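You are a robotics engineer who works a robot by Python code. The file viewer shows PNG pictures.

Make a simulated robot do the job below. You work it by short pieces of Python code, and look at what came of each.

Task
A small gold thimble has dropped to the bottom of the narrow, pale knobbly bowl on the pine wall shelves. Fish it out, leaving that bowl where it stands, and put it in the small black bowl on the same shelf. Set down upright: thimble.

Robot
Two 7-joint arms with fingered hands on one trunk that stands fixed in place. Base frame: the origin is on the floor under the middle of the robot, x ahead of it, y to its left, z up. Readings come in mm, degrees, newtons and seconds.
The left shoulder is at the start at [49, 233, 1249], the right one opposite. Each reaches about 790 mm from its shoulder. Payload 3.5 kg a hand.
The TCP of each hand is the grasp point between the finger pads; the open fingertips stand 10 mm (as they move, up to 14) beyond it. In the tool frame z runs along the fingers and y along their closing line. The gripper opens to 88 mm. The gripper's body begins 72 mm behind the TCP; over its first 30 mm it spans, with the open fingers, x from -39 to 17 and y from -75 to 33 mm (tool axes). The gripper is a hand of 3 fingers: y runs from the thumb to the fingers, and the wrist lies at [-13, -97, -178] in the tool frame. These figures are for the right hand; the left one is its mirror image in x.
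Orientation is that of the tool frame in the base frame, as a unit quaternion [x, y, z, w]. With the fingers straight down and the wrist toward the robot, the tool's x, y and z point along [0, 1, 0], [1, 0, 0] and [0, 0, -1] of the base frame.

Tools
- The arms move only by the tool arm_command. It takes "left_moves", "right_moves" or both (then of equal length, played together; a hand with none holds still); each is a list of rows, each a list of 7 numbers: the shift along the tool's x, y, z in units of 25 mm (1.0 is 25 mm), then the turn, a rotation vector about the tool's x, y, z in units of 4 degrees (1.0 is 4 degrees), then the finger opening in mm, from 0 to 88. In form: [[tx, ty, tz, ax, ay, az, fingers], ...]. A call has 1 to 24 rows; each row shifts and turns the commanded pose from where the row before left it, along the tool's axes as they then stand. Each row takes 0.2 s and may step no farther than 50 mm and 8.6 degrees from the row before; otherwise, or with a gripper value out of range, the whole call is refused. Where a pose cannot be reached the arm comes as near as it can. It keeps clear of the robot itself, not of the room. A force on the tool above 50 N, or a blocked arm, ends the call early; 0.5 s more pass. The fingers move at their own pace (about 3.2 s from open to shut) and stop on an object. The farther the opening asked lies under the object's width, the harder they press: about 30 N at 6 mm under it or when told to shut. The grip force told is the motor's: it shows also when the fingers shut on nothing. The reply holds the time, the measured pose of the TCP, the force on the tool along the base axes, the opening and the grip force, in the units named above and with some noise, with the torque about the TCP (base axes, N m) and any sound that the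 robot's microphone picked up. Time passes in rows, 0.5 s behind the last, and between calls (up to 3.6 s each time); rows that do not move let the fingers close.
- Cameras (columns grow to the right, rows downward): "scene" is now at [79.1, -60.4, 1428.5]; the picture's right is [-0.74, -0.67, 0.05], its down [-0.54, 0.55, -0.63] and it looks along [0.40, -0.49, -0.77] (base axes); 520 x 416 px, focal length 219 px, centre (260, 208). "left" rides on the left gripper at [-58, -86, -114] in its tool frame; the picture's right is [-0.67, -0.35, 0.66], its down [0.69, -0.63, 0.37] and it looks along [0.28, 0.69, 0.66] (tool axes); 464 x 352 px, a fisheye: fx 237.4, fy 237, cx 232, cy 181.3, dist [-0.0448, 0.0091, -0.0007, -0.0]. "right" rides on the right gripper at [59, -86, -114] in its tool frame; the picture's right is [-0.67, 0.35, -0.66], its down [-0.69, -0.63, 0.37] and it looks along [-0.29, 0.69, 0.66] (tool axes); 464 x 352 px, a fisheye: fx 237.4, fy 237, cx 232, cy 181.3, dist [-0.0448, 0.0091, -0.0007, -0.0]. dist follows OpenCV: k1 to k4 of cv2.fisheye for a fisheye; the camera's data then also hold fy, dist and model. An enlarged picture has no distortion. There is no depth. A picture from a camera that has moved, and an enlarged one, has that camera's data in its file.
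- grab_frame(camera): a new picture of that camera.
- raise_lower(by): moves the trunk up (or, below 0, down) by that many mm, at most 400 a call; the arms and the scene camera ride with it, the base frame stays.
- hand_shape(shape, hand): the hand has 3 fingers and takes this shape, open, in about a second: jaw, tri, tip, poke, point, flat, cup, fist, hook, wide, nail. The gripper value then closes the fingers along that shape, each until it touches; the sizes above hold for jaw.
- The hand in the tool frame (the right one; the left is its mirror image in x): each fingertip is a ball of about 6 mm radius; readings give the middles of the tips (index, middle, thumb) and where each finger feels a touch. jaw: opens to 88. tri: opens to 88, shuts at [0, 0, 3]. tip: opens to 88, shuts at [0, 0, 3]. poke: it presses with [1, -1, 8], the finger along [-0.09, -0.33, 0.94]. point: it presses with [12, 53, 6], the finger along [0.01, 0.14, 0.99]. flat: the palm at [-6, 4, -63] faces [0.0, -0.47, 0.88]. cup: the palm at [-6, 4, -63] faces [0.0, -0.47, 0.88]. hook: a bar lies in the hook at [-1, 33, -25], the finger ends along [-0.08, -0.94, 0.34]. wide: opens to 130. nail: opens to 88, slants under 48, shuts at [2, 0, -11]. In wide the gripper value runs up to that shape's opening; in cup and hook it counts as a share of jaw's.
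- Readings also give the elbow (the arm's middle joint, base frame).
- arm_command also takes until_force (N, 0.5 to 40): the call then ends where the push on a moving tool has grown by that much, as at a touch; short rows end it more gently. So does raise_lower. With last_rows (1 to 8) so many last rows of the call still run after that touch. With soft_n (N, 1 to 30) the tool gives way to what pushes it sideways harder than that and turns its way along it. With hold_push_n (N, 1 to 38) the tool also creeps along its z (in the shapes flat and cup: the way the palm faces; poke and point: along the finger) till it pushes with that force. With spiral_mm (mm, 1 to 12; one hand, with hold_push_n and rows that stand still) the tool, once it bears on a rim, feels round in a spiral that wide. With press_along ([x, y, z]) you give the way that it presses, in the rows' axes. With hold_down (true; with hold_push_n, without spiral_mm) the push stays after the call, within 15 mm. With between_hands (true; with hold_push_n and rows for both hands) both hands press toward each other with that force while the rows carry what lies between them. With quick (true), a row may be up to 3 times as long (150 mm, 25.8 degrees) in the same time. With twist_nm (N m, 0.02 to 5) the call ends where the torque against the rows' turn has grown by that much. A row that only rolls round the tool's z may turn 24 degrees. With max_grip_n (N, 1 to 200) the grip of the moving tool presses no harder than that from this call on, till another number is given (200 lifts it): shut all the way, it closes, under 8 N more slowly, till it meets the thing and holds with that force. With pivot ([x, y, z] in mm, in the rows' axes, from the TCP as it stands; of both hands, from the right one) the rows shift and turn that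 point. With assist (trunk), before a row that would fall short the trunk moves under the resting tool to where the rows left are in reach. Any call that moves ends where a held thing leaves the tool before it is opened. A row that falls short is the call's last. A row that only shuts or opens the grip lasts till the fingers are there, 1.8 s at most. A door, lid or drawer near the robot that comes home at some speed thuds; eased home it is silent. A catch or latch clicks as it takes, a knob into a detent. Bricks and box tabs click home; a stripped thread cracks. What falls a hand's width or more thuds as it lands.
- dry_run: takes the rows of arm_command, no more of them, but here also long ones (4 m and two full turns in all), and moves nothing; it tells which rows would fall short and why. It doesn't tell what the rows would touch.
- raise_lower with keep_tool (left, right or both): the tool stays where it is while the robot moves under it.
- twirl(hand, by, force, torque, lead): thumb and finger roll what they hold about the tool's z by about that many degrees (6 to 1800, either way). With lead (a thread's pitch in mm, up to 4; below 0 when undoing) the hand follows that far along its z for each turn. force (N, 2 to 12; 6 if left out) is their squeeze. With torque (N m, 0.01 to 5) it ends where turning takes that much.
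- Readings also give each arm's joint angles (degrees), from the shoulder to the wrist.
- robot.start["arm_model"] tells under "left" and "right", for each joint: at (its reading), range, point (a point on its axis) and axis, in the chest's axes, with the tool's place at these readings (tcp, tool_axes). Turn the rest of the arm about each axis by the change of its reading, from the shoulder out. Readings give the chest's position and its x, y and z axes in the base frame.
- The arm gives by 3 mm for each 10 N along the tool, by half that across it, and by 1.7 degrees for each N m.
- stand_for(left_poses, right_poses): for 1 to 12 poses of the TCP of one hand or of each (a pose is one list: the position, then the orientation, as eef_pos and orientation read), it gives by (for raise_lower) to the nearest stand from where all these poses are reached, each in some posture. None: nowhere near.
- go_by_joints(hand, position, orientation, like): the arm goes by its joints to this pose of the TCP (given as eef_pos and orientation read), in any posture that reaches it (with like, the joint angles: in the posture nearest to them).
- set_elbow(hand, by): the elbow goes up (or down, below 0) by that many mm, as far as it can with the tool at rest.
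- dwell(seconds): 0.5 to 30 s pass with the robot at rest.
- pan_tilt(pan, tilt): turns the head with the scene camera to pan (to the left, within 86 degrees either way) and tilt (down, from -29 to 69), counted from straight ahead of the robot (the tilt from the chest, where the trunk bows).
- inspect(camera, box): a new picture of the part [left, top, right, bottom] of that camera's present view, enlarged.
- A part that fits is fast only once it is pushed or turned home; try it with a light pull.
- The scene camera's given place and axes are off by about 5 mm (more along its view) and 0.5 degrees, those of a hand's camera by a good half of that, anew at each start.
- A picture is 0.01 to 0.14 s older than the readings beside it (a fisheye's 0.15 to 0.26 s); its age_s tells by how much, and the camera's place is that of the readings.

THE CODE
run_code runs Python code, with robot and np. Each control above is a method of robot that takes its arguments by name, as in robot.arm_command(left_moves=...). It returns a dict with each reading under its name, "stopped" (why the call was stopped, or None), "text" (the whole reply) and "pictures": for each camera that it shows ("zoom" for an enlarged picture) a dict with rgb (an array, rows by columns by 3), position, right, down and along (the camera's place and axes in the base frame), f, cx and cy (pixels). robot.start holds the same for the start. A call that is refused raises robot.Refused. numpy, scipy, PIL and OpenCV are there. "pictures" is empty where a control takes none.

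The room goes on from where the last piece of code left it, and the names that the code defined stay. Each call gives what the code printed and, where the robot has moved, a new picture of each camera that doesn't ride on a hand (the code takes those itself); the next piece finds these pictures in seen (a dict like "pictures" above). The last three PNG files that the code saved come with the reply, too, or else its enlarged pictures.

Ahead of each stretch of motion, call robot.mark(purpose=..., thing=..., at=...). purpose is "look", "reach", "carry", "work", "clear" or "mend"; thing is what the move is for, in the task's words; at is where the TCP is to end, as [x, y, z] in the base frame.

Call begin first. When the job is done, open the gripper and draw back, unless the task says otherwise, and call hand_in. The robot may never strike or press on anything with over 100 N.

Request:
begin()

```text
The code runs in /workdir/runs/start0.
time_s: 0.0
left_eef_pos: [405.0, -1.8, 1150.9]
left_orientation: [0.707, 0.707, 0.0, 0.0]
left_contact_force: [1.0, 0.3, -0.6]
left_moment: [0.0, 0.0, -0.02]
left_width: 87.5
left_finger_force: 0.0
left_shape: jaw
left_fingertips: [[-5.0, 48.9, 2.2], [9.3, 50.2, 3.3], [-0.5, -49.9, 1.5]]
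left_joint angles: [108.4, 41.4, -76.1, 119.0, 108.2, -110.0, 137.0]
left_elbow: [325.7, 296.7, 1352.9]
right_eef_pos: [286.7, -371.4, 1228.2]
right_orientation: [0.707, 0.707, -0.001, -0.001]
right_contact_force: [-0.2, -0.4, -0.5]
right_moment: [-0.01, 0.0, -0.03]
right_width: 87.7
right_finger_force: 0.0
right_shape: jaw
right_fingertips: [[4.4, 48.9, 1.8], [-9.3, 50.0, 2.5], [-0.4, -49.8, 0.8]]
right_joint angles: [165.8, 9.0, 118.1, 139.1, 53.5, 73.9, 55.5]
right_elbow: [141.1, -126.1, 1526.6]
trunk travel left (down, up): [-302.0, 152.0]
chest position: [-8.6, 0.2, 1227.1]
chest axes: [[0.9979, -0.0002, -0.065], [0.0002, 1.0, 0.0003], [0.065, -0.0003, 0.9979]]
head pan, tilt: [-47.8, 48.4]
at 0 s; pictures: scene
```

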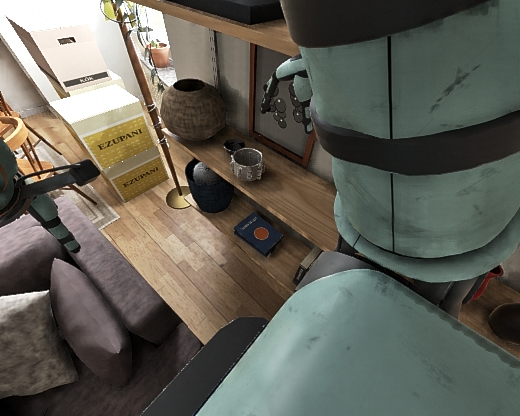

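```python
from PIL import Image
import json
print({k:v for k,v in robot.start.items() if k not in('pictures','text')})
def save(p,name,scale=1):
    im=Image.fromarray(np.asarray(p['rgb']).astype(np.uint8))
    if scale!=1: im=im.resize((int(im.width*scale),int(im.height*scale)),Image.LANCZOS)
    im.save(name)
def meta(p): return {k:v for k,v in p.items() if k!='rgb'}
s0=robot.start['pictures']['scene']; print(meta(s0))
r=robot.inspect(camera='scene',box=[205,120,285,200]); print(r['text']); z0=r['pictures']['zoom']; print(meta(z0)); save(z0,'z0.png')
r=robot.grab_frame(camera='right'); r0=r['pictures']['right']; print(meta(r0)); save(r0,'r0.png',2)
r=robot.grab_frame(camera='left'); l0=r['pictures']['left']; print(meta(l0)); save(l0,'l0.png',2)
```

```text
{'stopped': None, 'time_s': 0.0, 'left_eef_pos': [405.0, -1.8, 1150.9], 'left_orientation': [0.707, 0.707, 0.0, 0.0], 'left_contact_force': [1.0, 0.3, -0.6], 'left_moment': [0.0, 0.0, -0.02], 'left_width': 87.5, 'left_finger_force': 0.0, 'left_shape': 'jaw', 'left_fingertips': [[-5.0, 48.9, 2.2], [9.3, 50.2, 3.3], [-0.5, -49.9, 1.5]], 'left_joint angles': [108.4, 41.4, -76.1, 119.0, 108.2, -110.0, 137.0], 'left_elbow': [325.7, 296.7, 1352.9], 'right_eef_pos': [286.7, -371.4, 1228.2], 'right_orientation': [0.707, 0.707, -0.001, -0.001], 'right_contact_force': [-0.2, -0.4, -0.5], 'right_moment': [-0.01, 0.0, -0.03], 'right_width': 87.7, 'right_finger_force': 0.0, 'right_shape': 'jaw', 'right_fingertips': [[4.4, 48.9, 1.8], [-9.3, 50.0, 2.5], [-0.4, -49.8, 0.8]], 'right_joint angles': [165.8, 9.0, 118.1, 139.1, 53.5, 73.9, 55.5], 'right_elbow': [141.1, -126.1, 1526.6], 'trunk travel left (down, up)': [-302.0, 152.0], 'chest position': [-8.6, 0.2, 1227.1], 'chest axes': [[0.9979, -0.0002, -0.065], [0.0002, 1.0, 0.0003],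 [0.065, -0.0003, 0.9979]], 'head pan, tilt': [-47.8, 48.4], 'arm_model': {'left': {'at': [108.37, 41.45, -76.07, 118.99, 108.16, -109.97, 137.01], 'range': [[-66.0, 170.0], [-23.0, 147.0], [-147.0, 147.0], [2.0, 144.0], [-164.0, 164.0], [-164.0, 164.0], [-172.0, 172.0]], 'point': [[37.5, 173.4, 1.0], [56.3, 233.0, 26.1], [134.4, 260.8, 62.0], [325.4, 298.2, 148.0], [337.3, 203.1, 147.7], [307.3, 12.5, 123.5], [343.2, 12.5, 81.9]], 'axis': [[0.0006, -0.9554, -0.2952], [-0.3169, -0.2802, 0.9061], [-0.8645, -0.3077, -0.3975], [0.4016, 0.053, -0.9143], [0.1545, 0.9801, 0.1247], [-0.7738, 0.6333, -0.008], [-0.6536, 0.0007, 0.7569]], 'slides': [False, False, False, False, False, False, False], 'tcp': [415.8, -0.3, -47.5], 'tool_axes': [[-0.0001, 1.0, -0.001], [0.9978, 0.0001, 0.0665], [0.0665, -0.001, -0.9978]]}, 'right': {'at': [165.85, 9.0, 118.07, 139.06, 53.49, 73.85, 55.46], 'range': [[-66.0, 170.0], [-23.0, 147.0], [-147.0, 147.0], [2.0, 144.0], [-164.0, 164.0], [-164.0, 164.0], [-172.0, 172.0]], 'point': [[37.5, -172.7, 1.1], [42.3, -228.4, 38.6], [64.0, -190.5, 117.7], [128.7, -126.0, 309.8], [156.4, -215.2, 287.7], [183.1, -382.8, 193.0], [219.0, -382.9, 151.3]], 'axis': [[-0.0006, -0.9553, 0.2958], [0.9701, -0.0723, -0.2316], [0.2403, 0.4199, 0.8752], [0.84, 0.3619, -0.4042], [0.1372, -0.8626, -0.487], [0.8668, -0.4911, 0.087], [0.6529, -0.0003, -0.7574]], 'slides': [False, False, False, False, False, False, False], 'tcp': [291.4, -370.2, 21.9], 'tool_axes': [[0.0001, 1.0, -0.0003], [0.9979, -0.0001, 0.0656], [0.0656, -0.0003, -0.9979]]}}}
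{'position': array([  79.1,  -60.4, 1428.5]), 'right': array([-0.7396, -0.6713,  0.048 ]), 'down': array([-0.5438,  0.5541, -0.6303]), 'along': array([ 0.3965, -0.4923, -0.7749]), 'f': 219.1, 'cx': 260.0, 'cy': 208.0, 'age_s': 0.027}
5.20 times; it has an f, cx and cy of its own
{'position': array([  79.1,  -60.4, 1428.5]), 'right': array([-0.7396, -0.6713,  0.048 ]), 'down': array([-0.5438,  0.5541, -0.6303]), 'along': array([ 0.3965, -0.4923, -0.7749]), 'f': 1139.4, 'cx': 338.0, 'cy': 457.6, 'age_s': 0.027}
{'position': array([ 199.3, -311. , 1343.2]), 'right': array([ 0.3493, -0.6694,  0.6557]), 'down': array([-0.629 , -0.6861, -0.3654]), 'along': array([ 0.6944, -0.2847, -0.6608]), 'f': 237.4, 'cx': 232.0, 'cy': 181.3, 'fy': 237.0, 'dist': array([-0.0448,  0.0091, -0.0007, -0.    ]), 'model': 'fisheye', 'age_s': 0.224}
{'position': array([ 318.5,  -58.9, 1262.8]), 'right': array([-0.3482, -0.6695, -0.6562]), 'down': array([-0.6287,  0.6859, -0.3663]), 'along': array([ 0.6953,  0.285 , -0.6598]), 'f': 237.4, 'cx': 232.0, 'cy': 181.3, 'fy': 237.0, 'dist': array([-0.0448,  0.0091, -0.0007, -0.    ]), 'model': 'fisheye', 'age_s': 0.207}
at 0 s; pictures: z0.png, r0.png, l0.png
```

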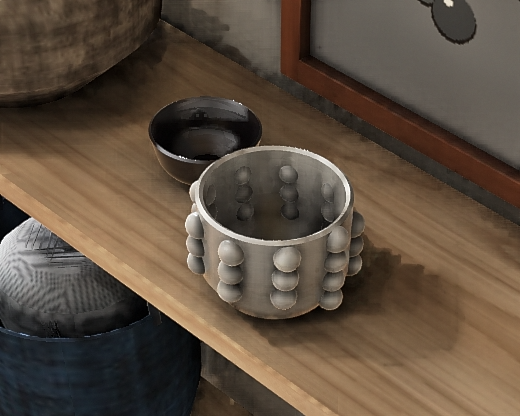

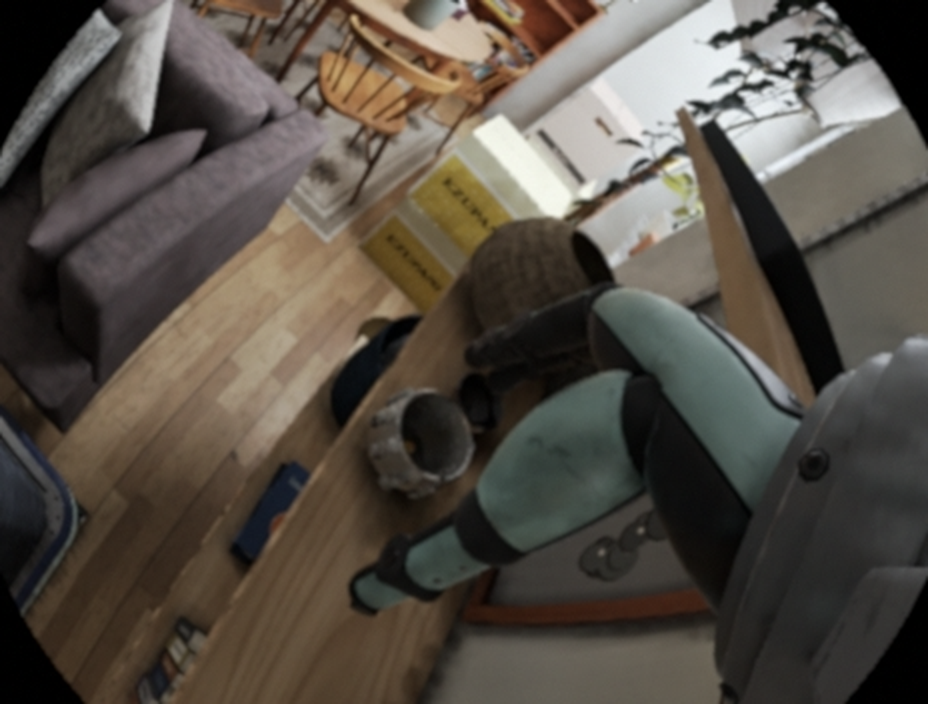

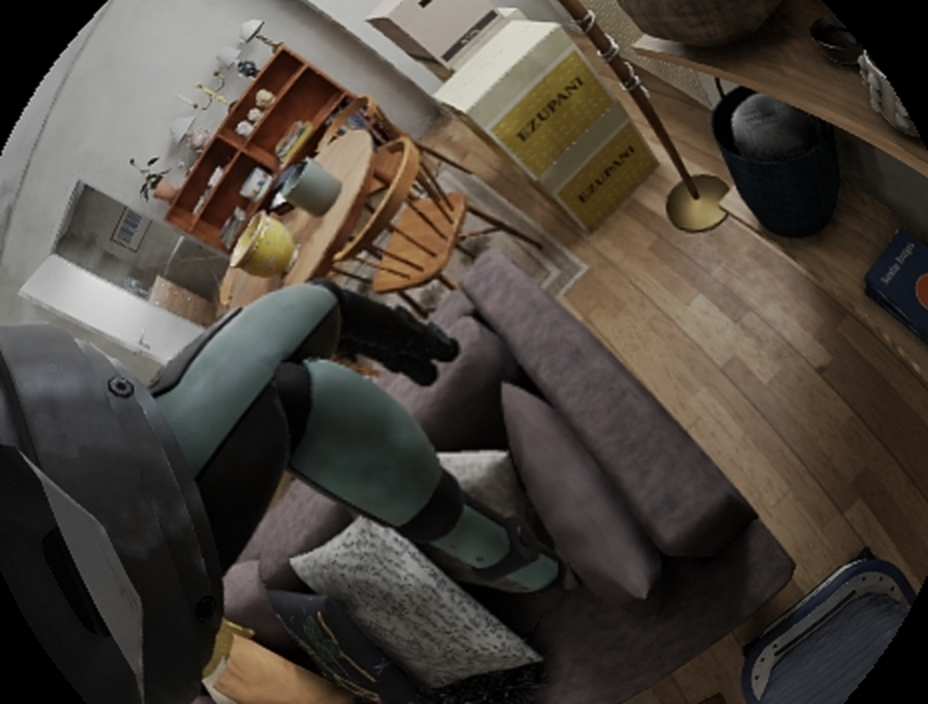

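```python
r=robot.inspect(camera='right',box=[175,175,265,255]); print(r['text']); zr0=r['pictures']['zoom']; print(meta(zr0), zr0['rgb'].shape); save(zr0,'zr0.png',2)
r=robot.inspect(camera='left',box=[384,0,464,80]); print(r['text']); zl0=r['pictures']['zoom']; print(meta(zl0)); save(zl0,'zl0.png',2)
save(s0,'s0.png',2.5)
```

```text
4.88 times; it has an f, cx and cy of its own
{'position': array([ 199.3, -311. , 1343.2]), 'right': array([ 0.3493, -0.6694,  0.6557]), 'down': array([-0.629 , -0.6861, -0.3654]), 'along': array([ 0.6944, -0.2847, -0.6608]), 'f': 1158.9, 'cx': 295.2, 'cy': 56.3, 'age_s': 0.224} (464, 464, 3)
1.23 times; it has an f, cx and cy of its own
{'position': array([ 318.5,  -58.9, 1262.8]), 'right': array([-0.3482, -0.6695, -0.6562]), 'down': array([-0.6287,  0.6859, -0.3663]), 'along': array([ 0.6953,  0.285 , -0.6598]), 'f': 292.7, 'cx': -164.0, 'cy': 627.6, 'age_s': 0.207}
at 0 s; pictures: zr0.png, zl0.png, s0.png
```

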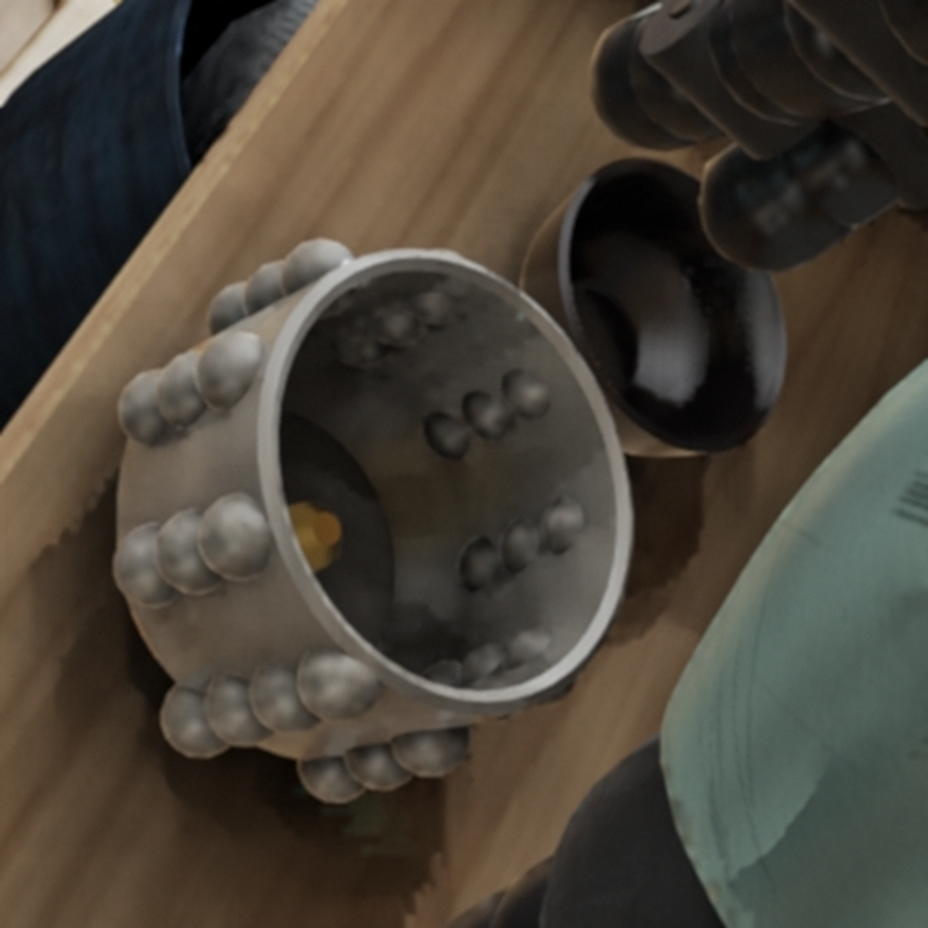

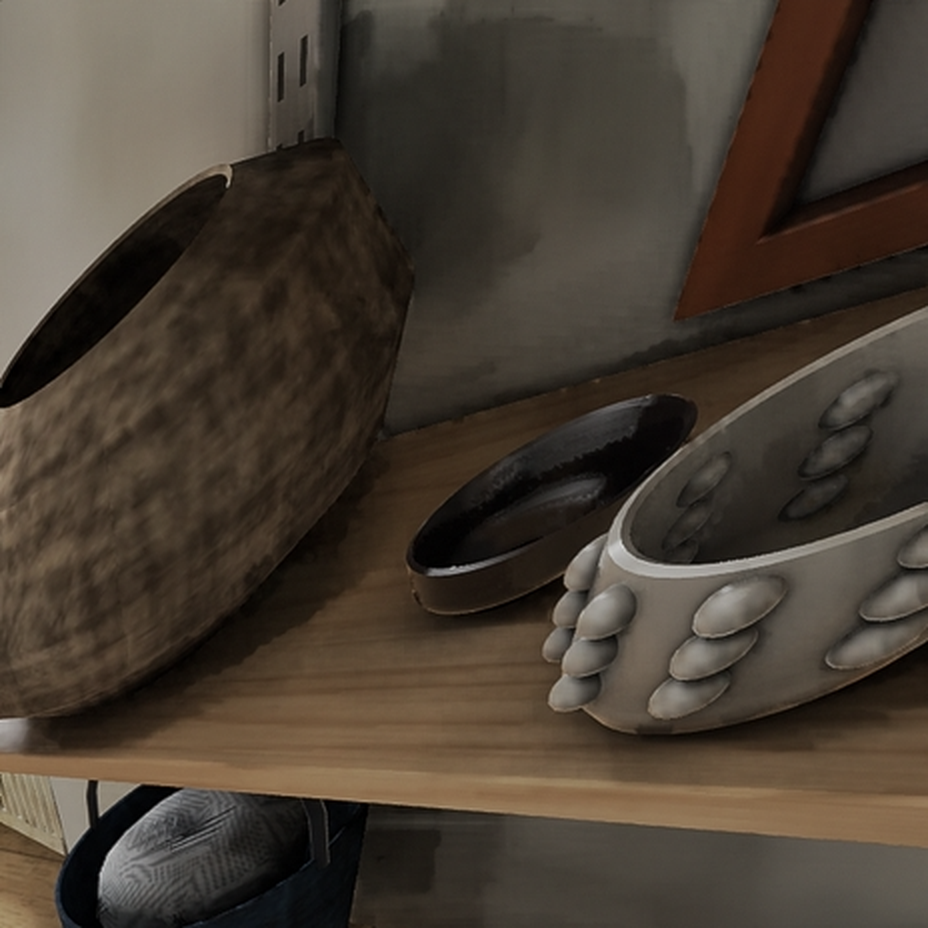

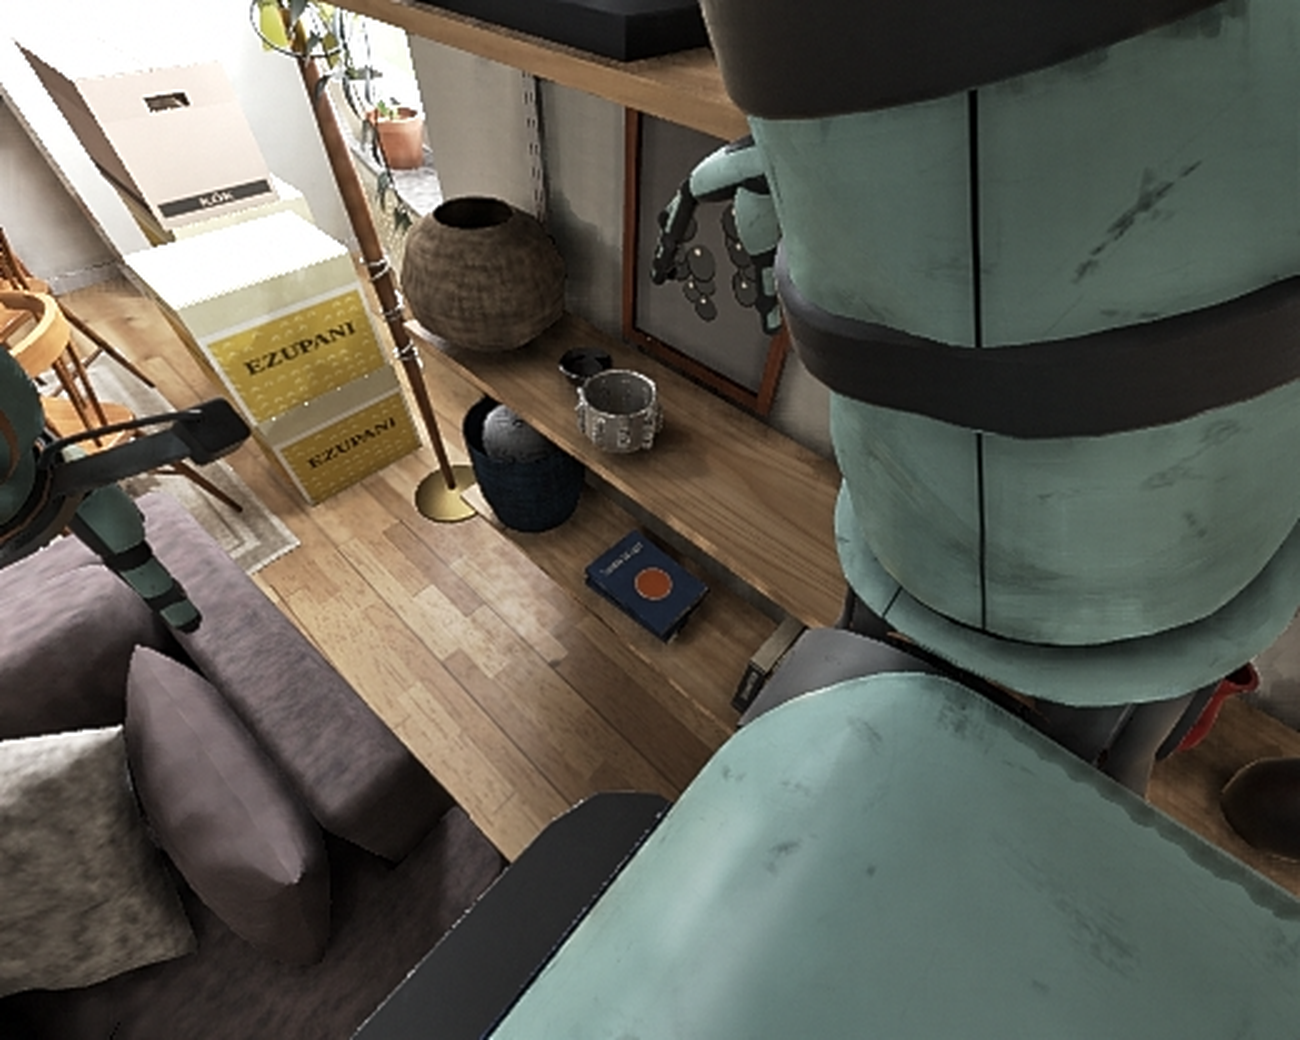

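```python
import cv2
from scipy.optimize import least_squares
from scipy.spatial.transform import Rotation as Rot
from PIL import ImageDraw
def axes(p):
    M=np.array([p['right'],p['down'],p['along']],float).T
    U,_,Vt=np.linalg.svd(M); return U@Vt
def ray(p,u,v):
    if p.get('model')=='fisheye':
        x=(u-p['cx'])/p['f']; y=(v-p['cy'])/p['fy']; td=np.hypot(x,y); t=td; k=p['dist']
        for _ in range(20): t=td/(1+k[0]*t**2+k[1]*t**4+k[2]*t**6+k[3]*t**8)
        d=np.array([np.sin(t)*x/td,np.sin(t)*y/td,np.cos(t)])
    else:
        d=np.array([(u-p['cx'])/p['f'],(v-p['cy'])/p['f'],1.]); d/=np.linalg.norm(d)
    return np.array(p['position'],float),axes(p)@d
def proj(p,X):
    X=np.atleast_2d(X); c=(X-p['position'])@axes(p)
    if p.get('model')=='fisheye':
        r=np.hypot(c[:,0],c[:,1]); t=np.arctan2(r,c[:,2]); k=p['dist']; td=t*(1+k[0]*t**2+k[1]*t**4+k[2]*t**6+k[3]*t**8)
        return np.c_[p['cx']+p['f']*td*c[:,0]/r,p['cy']+p['fy']*td*c[:,1]/r]
    return np.c_[p['cx']+p['f']*c[:,0]/c[:,2],p['cy']+p['f']*c[:,1]/c[:,2]]
def tri(*rs):
    A=np.zeros((3,3));b=np.zeros(3)
    for o,d in rs:
        M=np.eye(3)-np.outer(d,d);A+=M;b+=M@o
    X=np.linalg.solve(A,b)
    return X,[float(np.linalg.norm(np.cross(X-o,d))) for o,d in rs]
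def atz(p,u,v,z):
    o,d=ray(p,u,v); return o+d*(z-o[2])/d[2]
def circ(c,r,n=90):
    a=np.linspace(0,2*np.pi,n); return np.c_[c[0]+r*np.cos(a),c[1]+r*np.sin(a),np.full(n,c[2])]
def fitcirc(obs,x0):
    def f(x):
        res=[]
        for p,pts in obs:
            P=proj(p,circ(x[:3],x[3],1500))
            for q in pts:
                dd=np.linalg.norm(P-q,axis=1); i=dd.argmin()
                X=atz(p,q[0],q[1],x[2]); s=np.sign(np.hypot(X[0]-x[0],X[1]-x[1])-x[3])
                t=P[(i+1)%1499]-P[i-1 if i>0 else -2]; t/=np.linalg.norm(t); e=q-P[i]
                res.append(s*abs(t[0]*e[1]-t[1]*e[0]))
        return np.array(res)
    o=least_squares(f,x0,diff_step=1e-4); return o.x,np.sqrt(np.mean(o.fun**2))
def overlay(p,curves,name,scale=2,pts=()):
    im=Image.fromarray(np.asarray(p['rgb']).astype(np.uint8)); im=im.resize((int(im.width*scale),int(im.height*scale)),Image.LANCZOS)
    d=ImageDraw.Draw(im)
    for c in curves:
        P=proj(p,c)*scale; d.line([tuple(x) for x in P],fill=(0,255,0),width=1)
    for X in pts:
        q=proj(p,X)[0]*scale; d.line([q[0]-5,q[1],q[0]+5,q[1]],fill=(255,0,0)); d.line([q[0],q[1]-5,q[0],q[1]+5],fill=(255,0,0))
    im.save(name)
A=np.array
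k_s=A([[195,190],[273,146],[354,197],[275,246],[215,230],[335,228],[220,158],[330,162]],float)
k_r=A([[415,249],[258,430],[300,300],[633,520],[490,714],[300,600],[560,325],[590,655],[380,675]],float)/2
k_l=A([[607,545],[690,577],[800,552],[700,435],[850,348],[900,517]],float)/2
print(fitcirc([(z0,k_s),(zr0,k_r)],[380,-410,950,50]))
print(fitcirc([(z0,k_s),(zr0,k_r),(zl0,k_l)],[380,-410,950,50]))
b_s=A([[149,130],[205,96],[263,128],[190,163],[162,152],[170,104],[245,106]],float)
b_r=A([[640,157],[559,250],[575,195],[786,350],[710,453],[765,425],[620,408]],float)/2
b_l=A([[407,558],[430,575],[520,545],[697,408],[660,394],[550,428],[450,495]],float)/2
print(fitcirc([(z0,b_s),(zr0,b_r)],[480,-450,900,40]))
print(fitcirc([(z0,b_s),(zr0,b_r),(zl0,b_l)],[480,-450,900,40]))
```

```text
(array([ 487.50036706, -486.19792077,  967.18430483,   51.07719895]), np.float64(2.6982943954488317))
(array([ 500.26677652, -494.71306627,  951.04643984,   53.41339393]), np.float64(4.3339508493106))
(array([-3118.84881012,   731.81671359,  1009.69582406,  3841.05871097]), np.float64(25.856565583795103))
(array([-2054.8889797 ,   391.190501  ,  1001.28909834,  2733.20603083]), np.float64(22.941479692161163))
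at 0 s; pictures: none, as the robot has not moved
```

```python
print(tri(ray(z0,274,196),ray(zr0,446/2,481/2)))
print(tri(ray(z0,206,130),ray(zr0,672/2,305/2),ray(zl0,552/2,485/2)))
xk,e=fitcirc([(z0,k_s),(zr0,k_r),(zl0,k_l)],[490,-490,960,52]);print(xk,e)
xb,e=fitcirc([(z0,b_s),(zr0,b_r),(zl0,b_l)],[600,-540,920,42]);print(xb,e)
for p,n in((z0,'a.png'),(zr0,'b.png'),(zl0,'c.png')):
    overlay(p,[circ(xk[:3],xk[3]),circ(xb[:3],xb[3])],n)
```

```text
(array([ 488.51206688, -486.66989046,  964.12368924]), [2.8438725901942568, 2.843872590193906])
(array([ 617.72845927, -544.5488682 ,  917.87991504]), [4.1932133397322655, 1.3012766029152796, 2.913298497597715])
[ 500.26622815 -494.71259611  951.04710159   53.41335281] 4.333950796892657
[ 624.68103312 -548.50482198  913.68280943   43.13893834] 3.239514666695632
at 0 s; pictures: a.png, b.png, c.png
```

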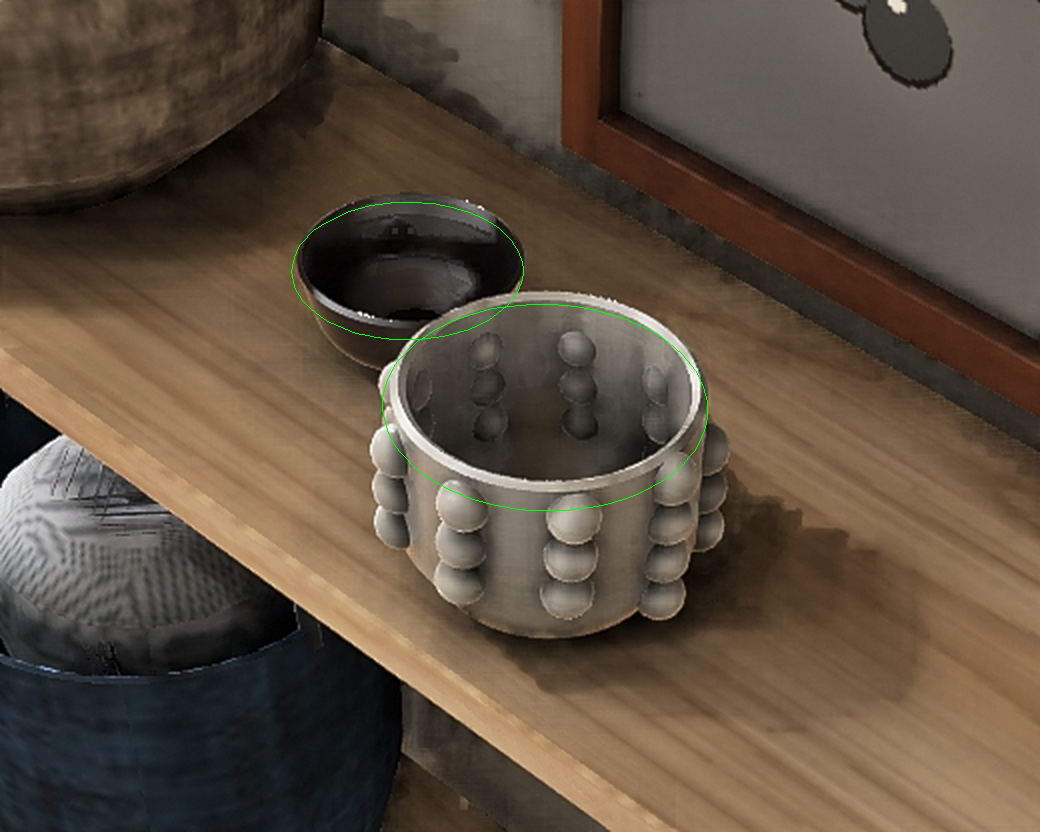

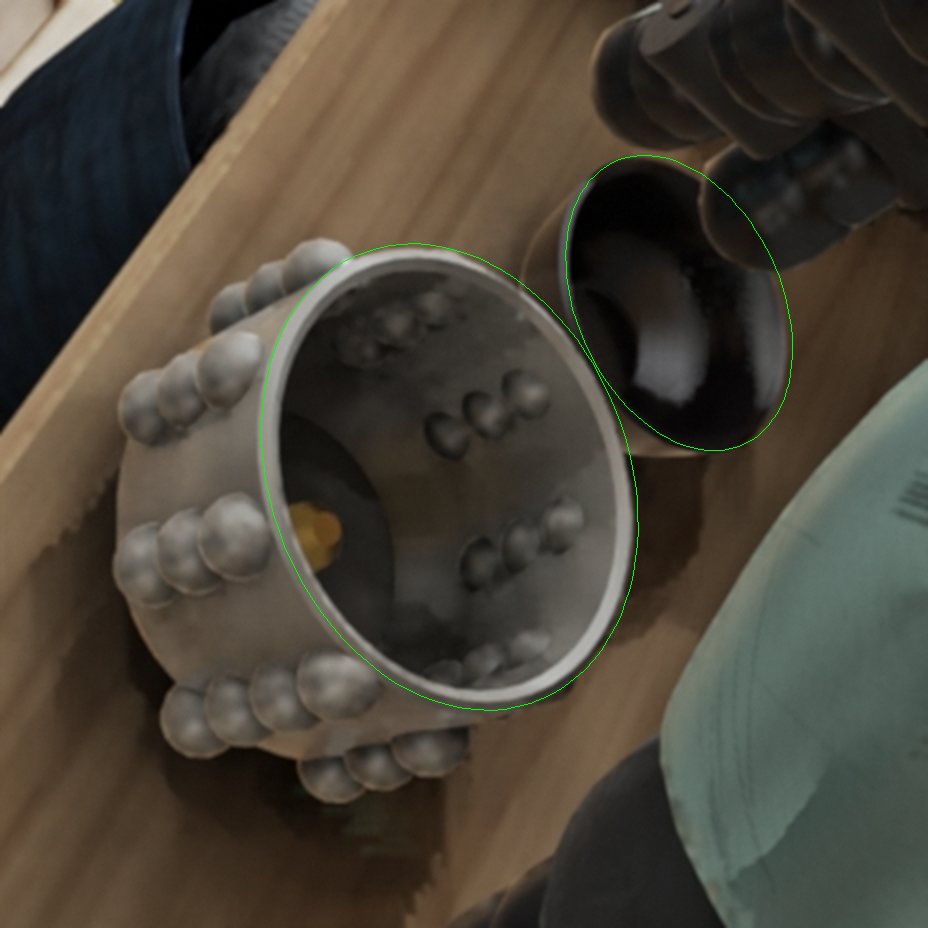

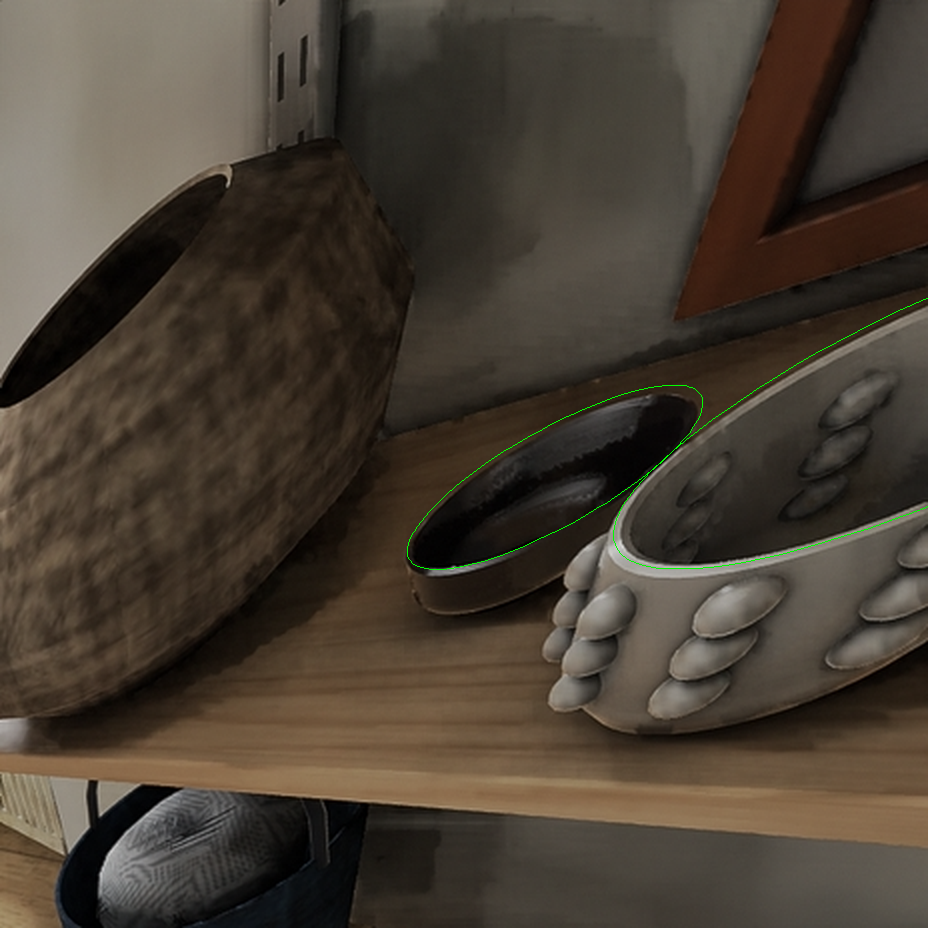

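```python
r=robot.inspect(camera='scene',box=[115,0,315,160]); z1=r['pictures']['zoom']; save(z1,'a.png',2); print(meta(z1))
r=robot.inspect(camera='right',box=[300,40,450,210]); zr1=r['pictures']['zoom']; save(zr1,'b.png',2); print(meta(zr1))
r=robot.inspect(camera='left',box=[300,0,420,100]); zl1=r['pictures']['zoom']; save(zl1,'c.png',2); print(meta(zl1))
```

```text
{'position': array([  79.1,  -60.4, 1428.5]), 'right': array([-0.7396, -0.6713,  0.048 ]), 'down': array([-0.5438,  0.5541, -0.6303]), 'along': array([ 0.3965, -0.4923, -0.7749]), 'f': 569.7, 'cx': 377.0, 'cy': 540.8, 'age_s': 0.027}
{'position': array([ 199.3, -311. , 1343.2]), 'right': array([ 0.3493, -0.6694,  0.6557]), 'down': array([-0.629 , -0.6861, -0.3654]), 'along': array([ 0.6944, -0.2847, -0.6608]), 'f': 199.1, 'cx': 37.0, 'cy': 426.7, 'age_s': 0.224}
{'position': array([ 318.5,  -58.9, 1262.8]), 'right': array([-0.3482, -0.6695, -0.6562]), 'down': array([-0.6287,  0.6859, -0.3663]), 'along': array([ 0.6953,  0.285 , -0.6598]), 'f': 253.0, 'cx': -78.7, 'cy': 542.3, 'age_s': 0.207}
at 0 s; pictures: a.png, b.png, c.png
```

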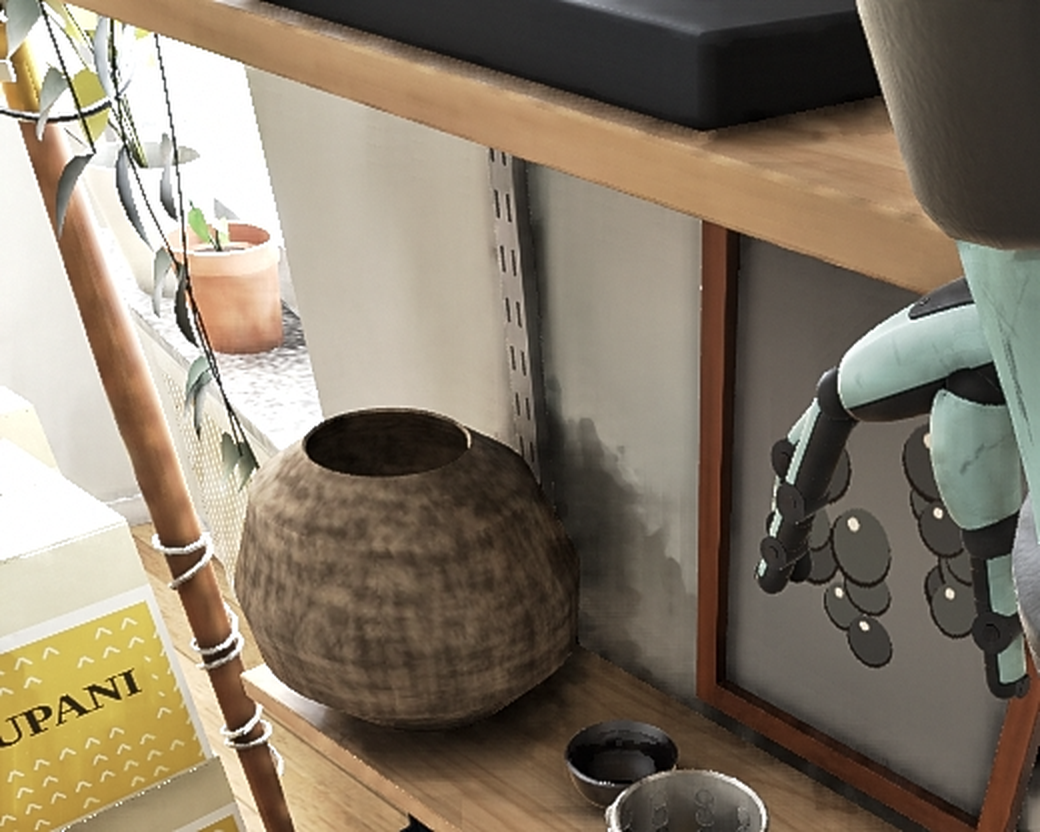

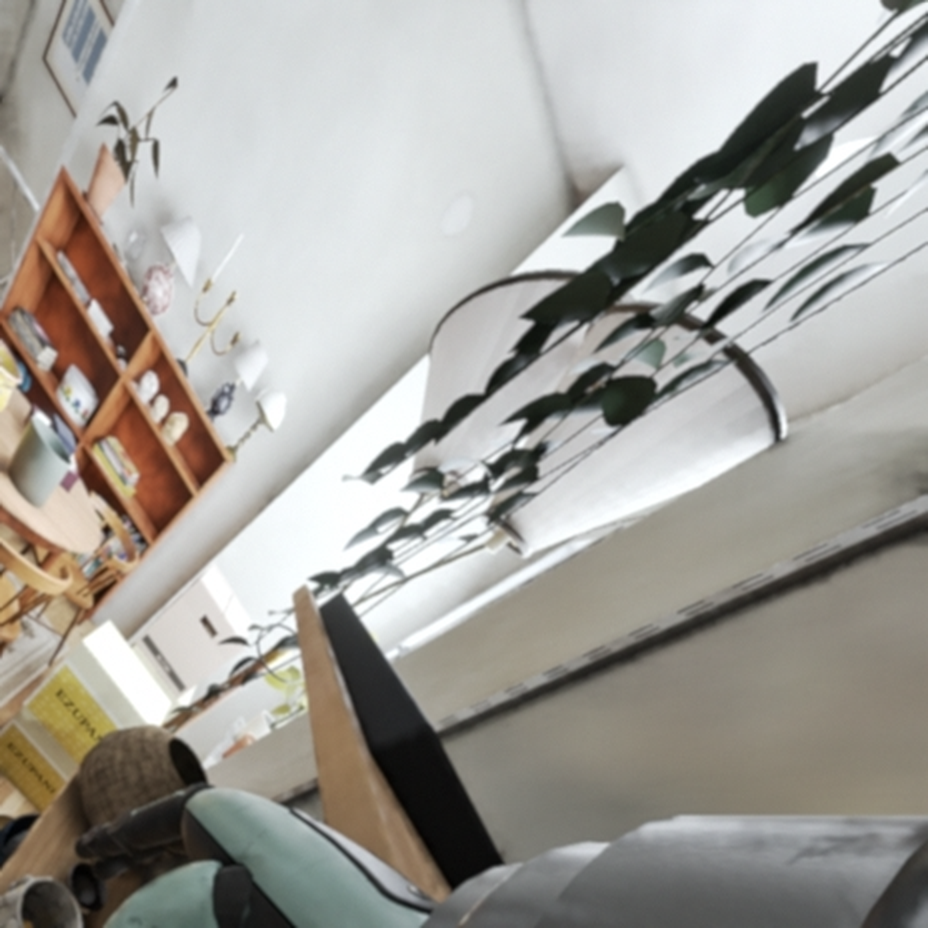

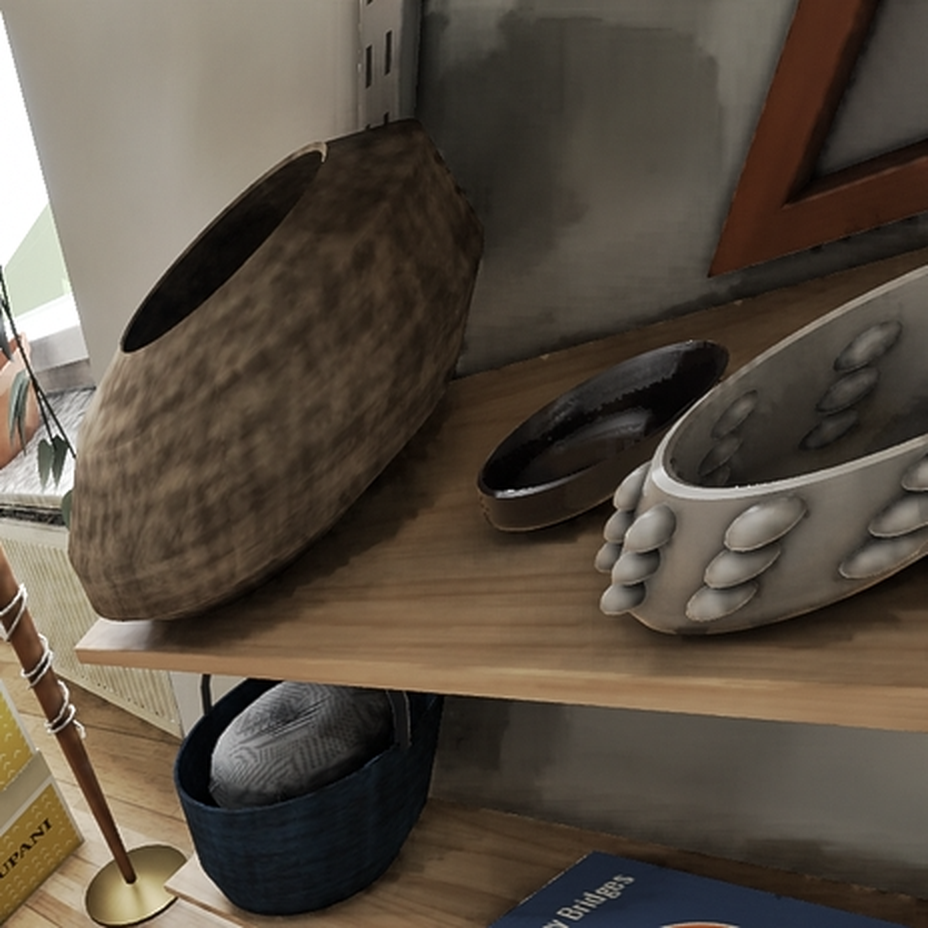

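```python
def plane(p,a,b):
    o,d1=ray(p,*a);_,d2=ray(p,*b); n=np.cross(d1,d2); n/=np.linalg.norm(n); return n,n@o
def line_at_x(pls,xs):
    out=[]
    for x in xs:
        M=A([n[1:] for n,_ in pls]); b=A([c-n[0]*x for n,c in pls]); out.append(np.r_[x,np.linalg.lstsq(M,b,rcond=None)[0]].round(1))
    return out
h=lambda *a:A(a,float)/2
print('lower shelf corner',tri(ray(z1,*h(243,673)),ray(zl1,*h(77,649))))
print('lower shelf front top',line_at_x([plane(z0,h(0,348),h(665,830)),plane(zl1,h(77,649),h(927,703)),plane(zr0,h(0,470),h(345,0))],[300,500,700,900]))
print('upper shelf front bottom',line_at_x([plane(z1,h(160,35),h(920,292)),plane(zr1,h(294,597),h(324,820))],[300,500,700,900]))
print('upper shelf front top',line_at_x([plane(z1,h(175,0),h(930,228)),plane(zr1,h(306,587),h(440,895))],[300,500,700,900]))
print('frame corner',tri(ray(z0,*h(563,148)),ray(zl0,*h(675,320))))
print('vase mouth',tri(ray(z1,*h(387,442)),ray(zl1,*h(222,247)),ray(r0,*h(593,260))))
print('box corner',tri(ray(z1,*h(703,130)),ray(zr1,*h(372,752))))
```

```text
lower shelf corner (array([1016.70970655, -457.39460047,  845.49101143]), [3.199134079515345, 3.1991340795153063])
lower shelf front top [array([ 300. , -428.7,  871.9]), array([ 500. , -430.9,  871.6]), array([ 700. , -433. ,  871.2]), array([ 900. , -435.2,  870.9])]
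upper shelf front bottom [array([ 300. , -382.9, 1318.9]), array([ 500. , -543.2, 1264.4]), array([ 700. , -703.6, 1210. ]), array([ 900. , -864. , 1155.5])]
upper shelf front top [array([ 300. , -375.9, 1336.3]), array([ 500. , -383.7, 1333.3]), array([ 700. , -391.4, 1330.3]), array([ 900. , -399.2, 1327.3])]
frame corner (array([ 668.67176833, -678.76971109,  885.18683304]), [2.0728192278078046, 2.072819227808104])
vase mouth (array([ 831.1558443 , -528.37612701, 1077.26747509]), [2.62984494462373, 3.816074209402987, 2.3779367214967295])
box corner (array([ 447.06082469, -446.11932615, 1325.10285618]), [1.0983203467500102, 1.0983203467502838])
at 0 s; pictures: none, as the robot has not moved
```

```python
def hdir(pl):
    d=np.cross(pl[0],[0,0,1]); d/=np.linalg.norm(d); return np.degrees(np.arctan(d[1]/d[0]))
for pl in [plane(z0,h(0,348),h(665,830)),plane(zl1,h(77,649),h(927,703)),plane(zr0,h(0,470),h(345,0)),plane(z1,h(160,35),h(920,292)),plane(z1,h(175,0),h(930,228)),plane(s0,A([405,330])/2.5,A([800,622])/2.5), plane(z0,h(0,385),h(612,830)),plane(zl1,h(79,663),h(927,730)),plane(zr0,h(0,437),h(318,0)), plane(z0,h(563,148),h(1039,415))]: print(hdir(pl))
def fitline(obs,ang,y0=-430,z0_=1300):
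    d=A([np.cos(np.radians(ang)),np.sin(np.radians(ang)),0])
    def f(x):
        P=A([500,x[0],x[1]]); res=[]
        for p,q in obs:
            o,r_=ray(p,*q); n=np.cross(P-o,d); n/=np.linalg.norm(n); res.append(n@r_*1000)
        return res
    o=least_squares(f,[y0,z0_]); return o.x.round(1),o.fun.round(1)
for ang in (-3,-2,-1,0):
    print(ang,'ub',fitline([(z1,h(160,35)),(z1,h(920,292)),(zr1,h(294,597)),(zr1,h(324,820))],ang))
    print(ang,'ut',fitline([(z1,h(175,0)),(z1,h(930,228)),(zr1,h(306,587)),(zr1,h(425,890))],ang))
    print(ang,'lb',fitline([(z0,h(0,385)),(z0,h(612,830)),(zl1,h(79,663)),(zl1,h(927,730)),(zr0,h(0,437)),(zr0,h(318,0))],ang,z0_=860))
```

```text
-0.3202251556239558
-0.7250030071959659
-0.6661851416709028
-0.08528631187953226
0.7692219141043821
-0.5161228710642246
-0.040080427428264266
-0.21973035030966254
-0.10570900000563774
0.47591072538545
-3 ub (array([-520.7, 1271.6]), array([-7.6,  4. , -6.9,  1.6]))
-3 ut (array([-383. , 1335.7]), array([ -8.2,   4.4, -10.9,   1.8]))
-3 lb (array([-425.9,  856.4]), array([ -2.1,  16.5, -20.5,   5.6,   3.9,  -9.5]))
-2 ub (array([-578.5, 1251.4]), array([-4.9,  2.6, -2.4,  0.6]))
-2 ut (array([-382.5, 1335.2]), array([-5.9,  3.3, -9. ,  1.7]))
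-2 lb (array([-426.8,  856.6]), array([  0.8,  13.6, -14.1,   1.9,   1.8,  -6.8]))
-1 ub (array([-1264499.3,  -435652.4]), array([-2.3,  1.2,  1.8, -0.4]))
-1 ut (array([-382.1, 1334.7]), array([-3.7,  2.1, -7.1,  1.5]))
-1 lb (array([-427.7,  856.8]), array([ 3.6, 10.7, -7.8, -1.7, -0.2, -4.1]))
0 ub (array([-339.5, 1333.7]), array([ 0.2, -0.1,  5.7, -1.7]))
0 ut (array([-381.7, 1334.3]), array([-1.6,  0.9, -5.3,  1.2]))
0 lb (array([-428.6,  857. ]), array([ 6.4,  7.7, -1.6, -5.4, -2.2, -1.4]))
at 0 s; pictures: none, as the robot has not moved
```

```python
r=robot.inspect(camera='right',box=[190,198,238,242]); zr2=r['pictures']['zoom']; print(r['text'],meta(zr2))
def saveg(p,name,scale=2,g=0.6):
    q=dict(p); q['rgb']=(255*(np.asarray(p['rgb'])/255.)**g); save(q,name,scale)
saveg(zr2,'a.png')
r=robot.inspect(camera='right',box=[222,182,258,218]); zr3=r['pictures']['zoom']; saveg(zr3,'b.png')
r=robot.inspect(camera='scene',box=[245,45,335,140]); z2=r['pictures']['zoom']; save(z2,'c.png',2)
for z in (890,895,900,905): print(atz(zr0,163,263,z))
print(robot.start['text'])
```

```text
7.29 times; it has an f, cx and cy of its own {'position': array([ 199.3, -311. , 1343.2]), 'right': array([ 0.3493, -0.6694,  0.6557]), 'down': array([-0.629 , -0.6861, -0.3654]), 'along': array([ 0.6944, -0.2847, -0.6608]), 'f': 1730.9, 'cx': 368.5, 'cy': -59.4, 'age_s': 0.224}
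[ 506.29623608 -498.21243974  890.        ]
[ 502.90925201 -496.14698917  895.        ]
[ 499.52226794 -494.0815386   900.        ]
[ 496.13528387 -492.01608803  905.        ]
time_s: 0.0
left_eef_pos: [405.0, -1.8, 1150.9]
left_orientation: [0.707, 0.707, 0.0, 0.0]
left_contact_force: [1.0, 0.3, -0.6]
left_moment: [0.0, 0.0, -0.02]
left_width: 87.5
left_finger_force: 0.0
left_shape: jaw
left_fingertips: [[-5.0, 48.9, 2.2], [9.3, 50.2, 3.3], [-0.5, -49.9, 1.5]]
left_joint angles: [108.4, 41.4, -76.1, 119.0, 108.2, -110.0, 137.0]
left_elbow: [325.7, 296.7, 1352.9]
right_eef_pos: [286.7, -371.4, 1228.2]
right_orientation: [0.707, 0.707, -0.001, -0.001]
right_contact_force: [-0.2, -0.4, -0.5]
right_moment: [-0.01, 0.0, -0.03]
right_width: 87.7
right_finger_force: 0.0
right_shape: jaw
right_fingertips: [[4.4, 48.9, 1.8], [-9.3, 50.0, 2.5], [-0.4, -49.8, 0.8]]
right_joint angles: [165.8, 9.0, 118.1, 139.1, 53.5, 73.9, 55.5]
right_elbow: [141.1, -126.1, 1526.6]
trunk travel left (down, up): [-302.0, 152.0]
chest position: [-8.6, 0.2, 1227.1]
chest axes: [[0.9979, -0.0002, -0.065], [0.0002, 1.0, 0.0003], [0.065, -0.0003, 0.9979]]
head pan, tilt: [-47.8, 48.4]
at 0 s; pictures: a.png, b.png, c.png
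```

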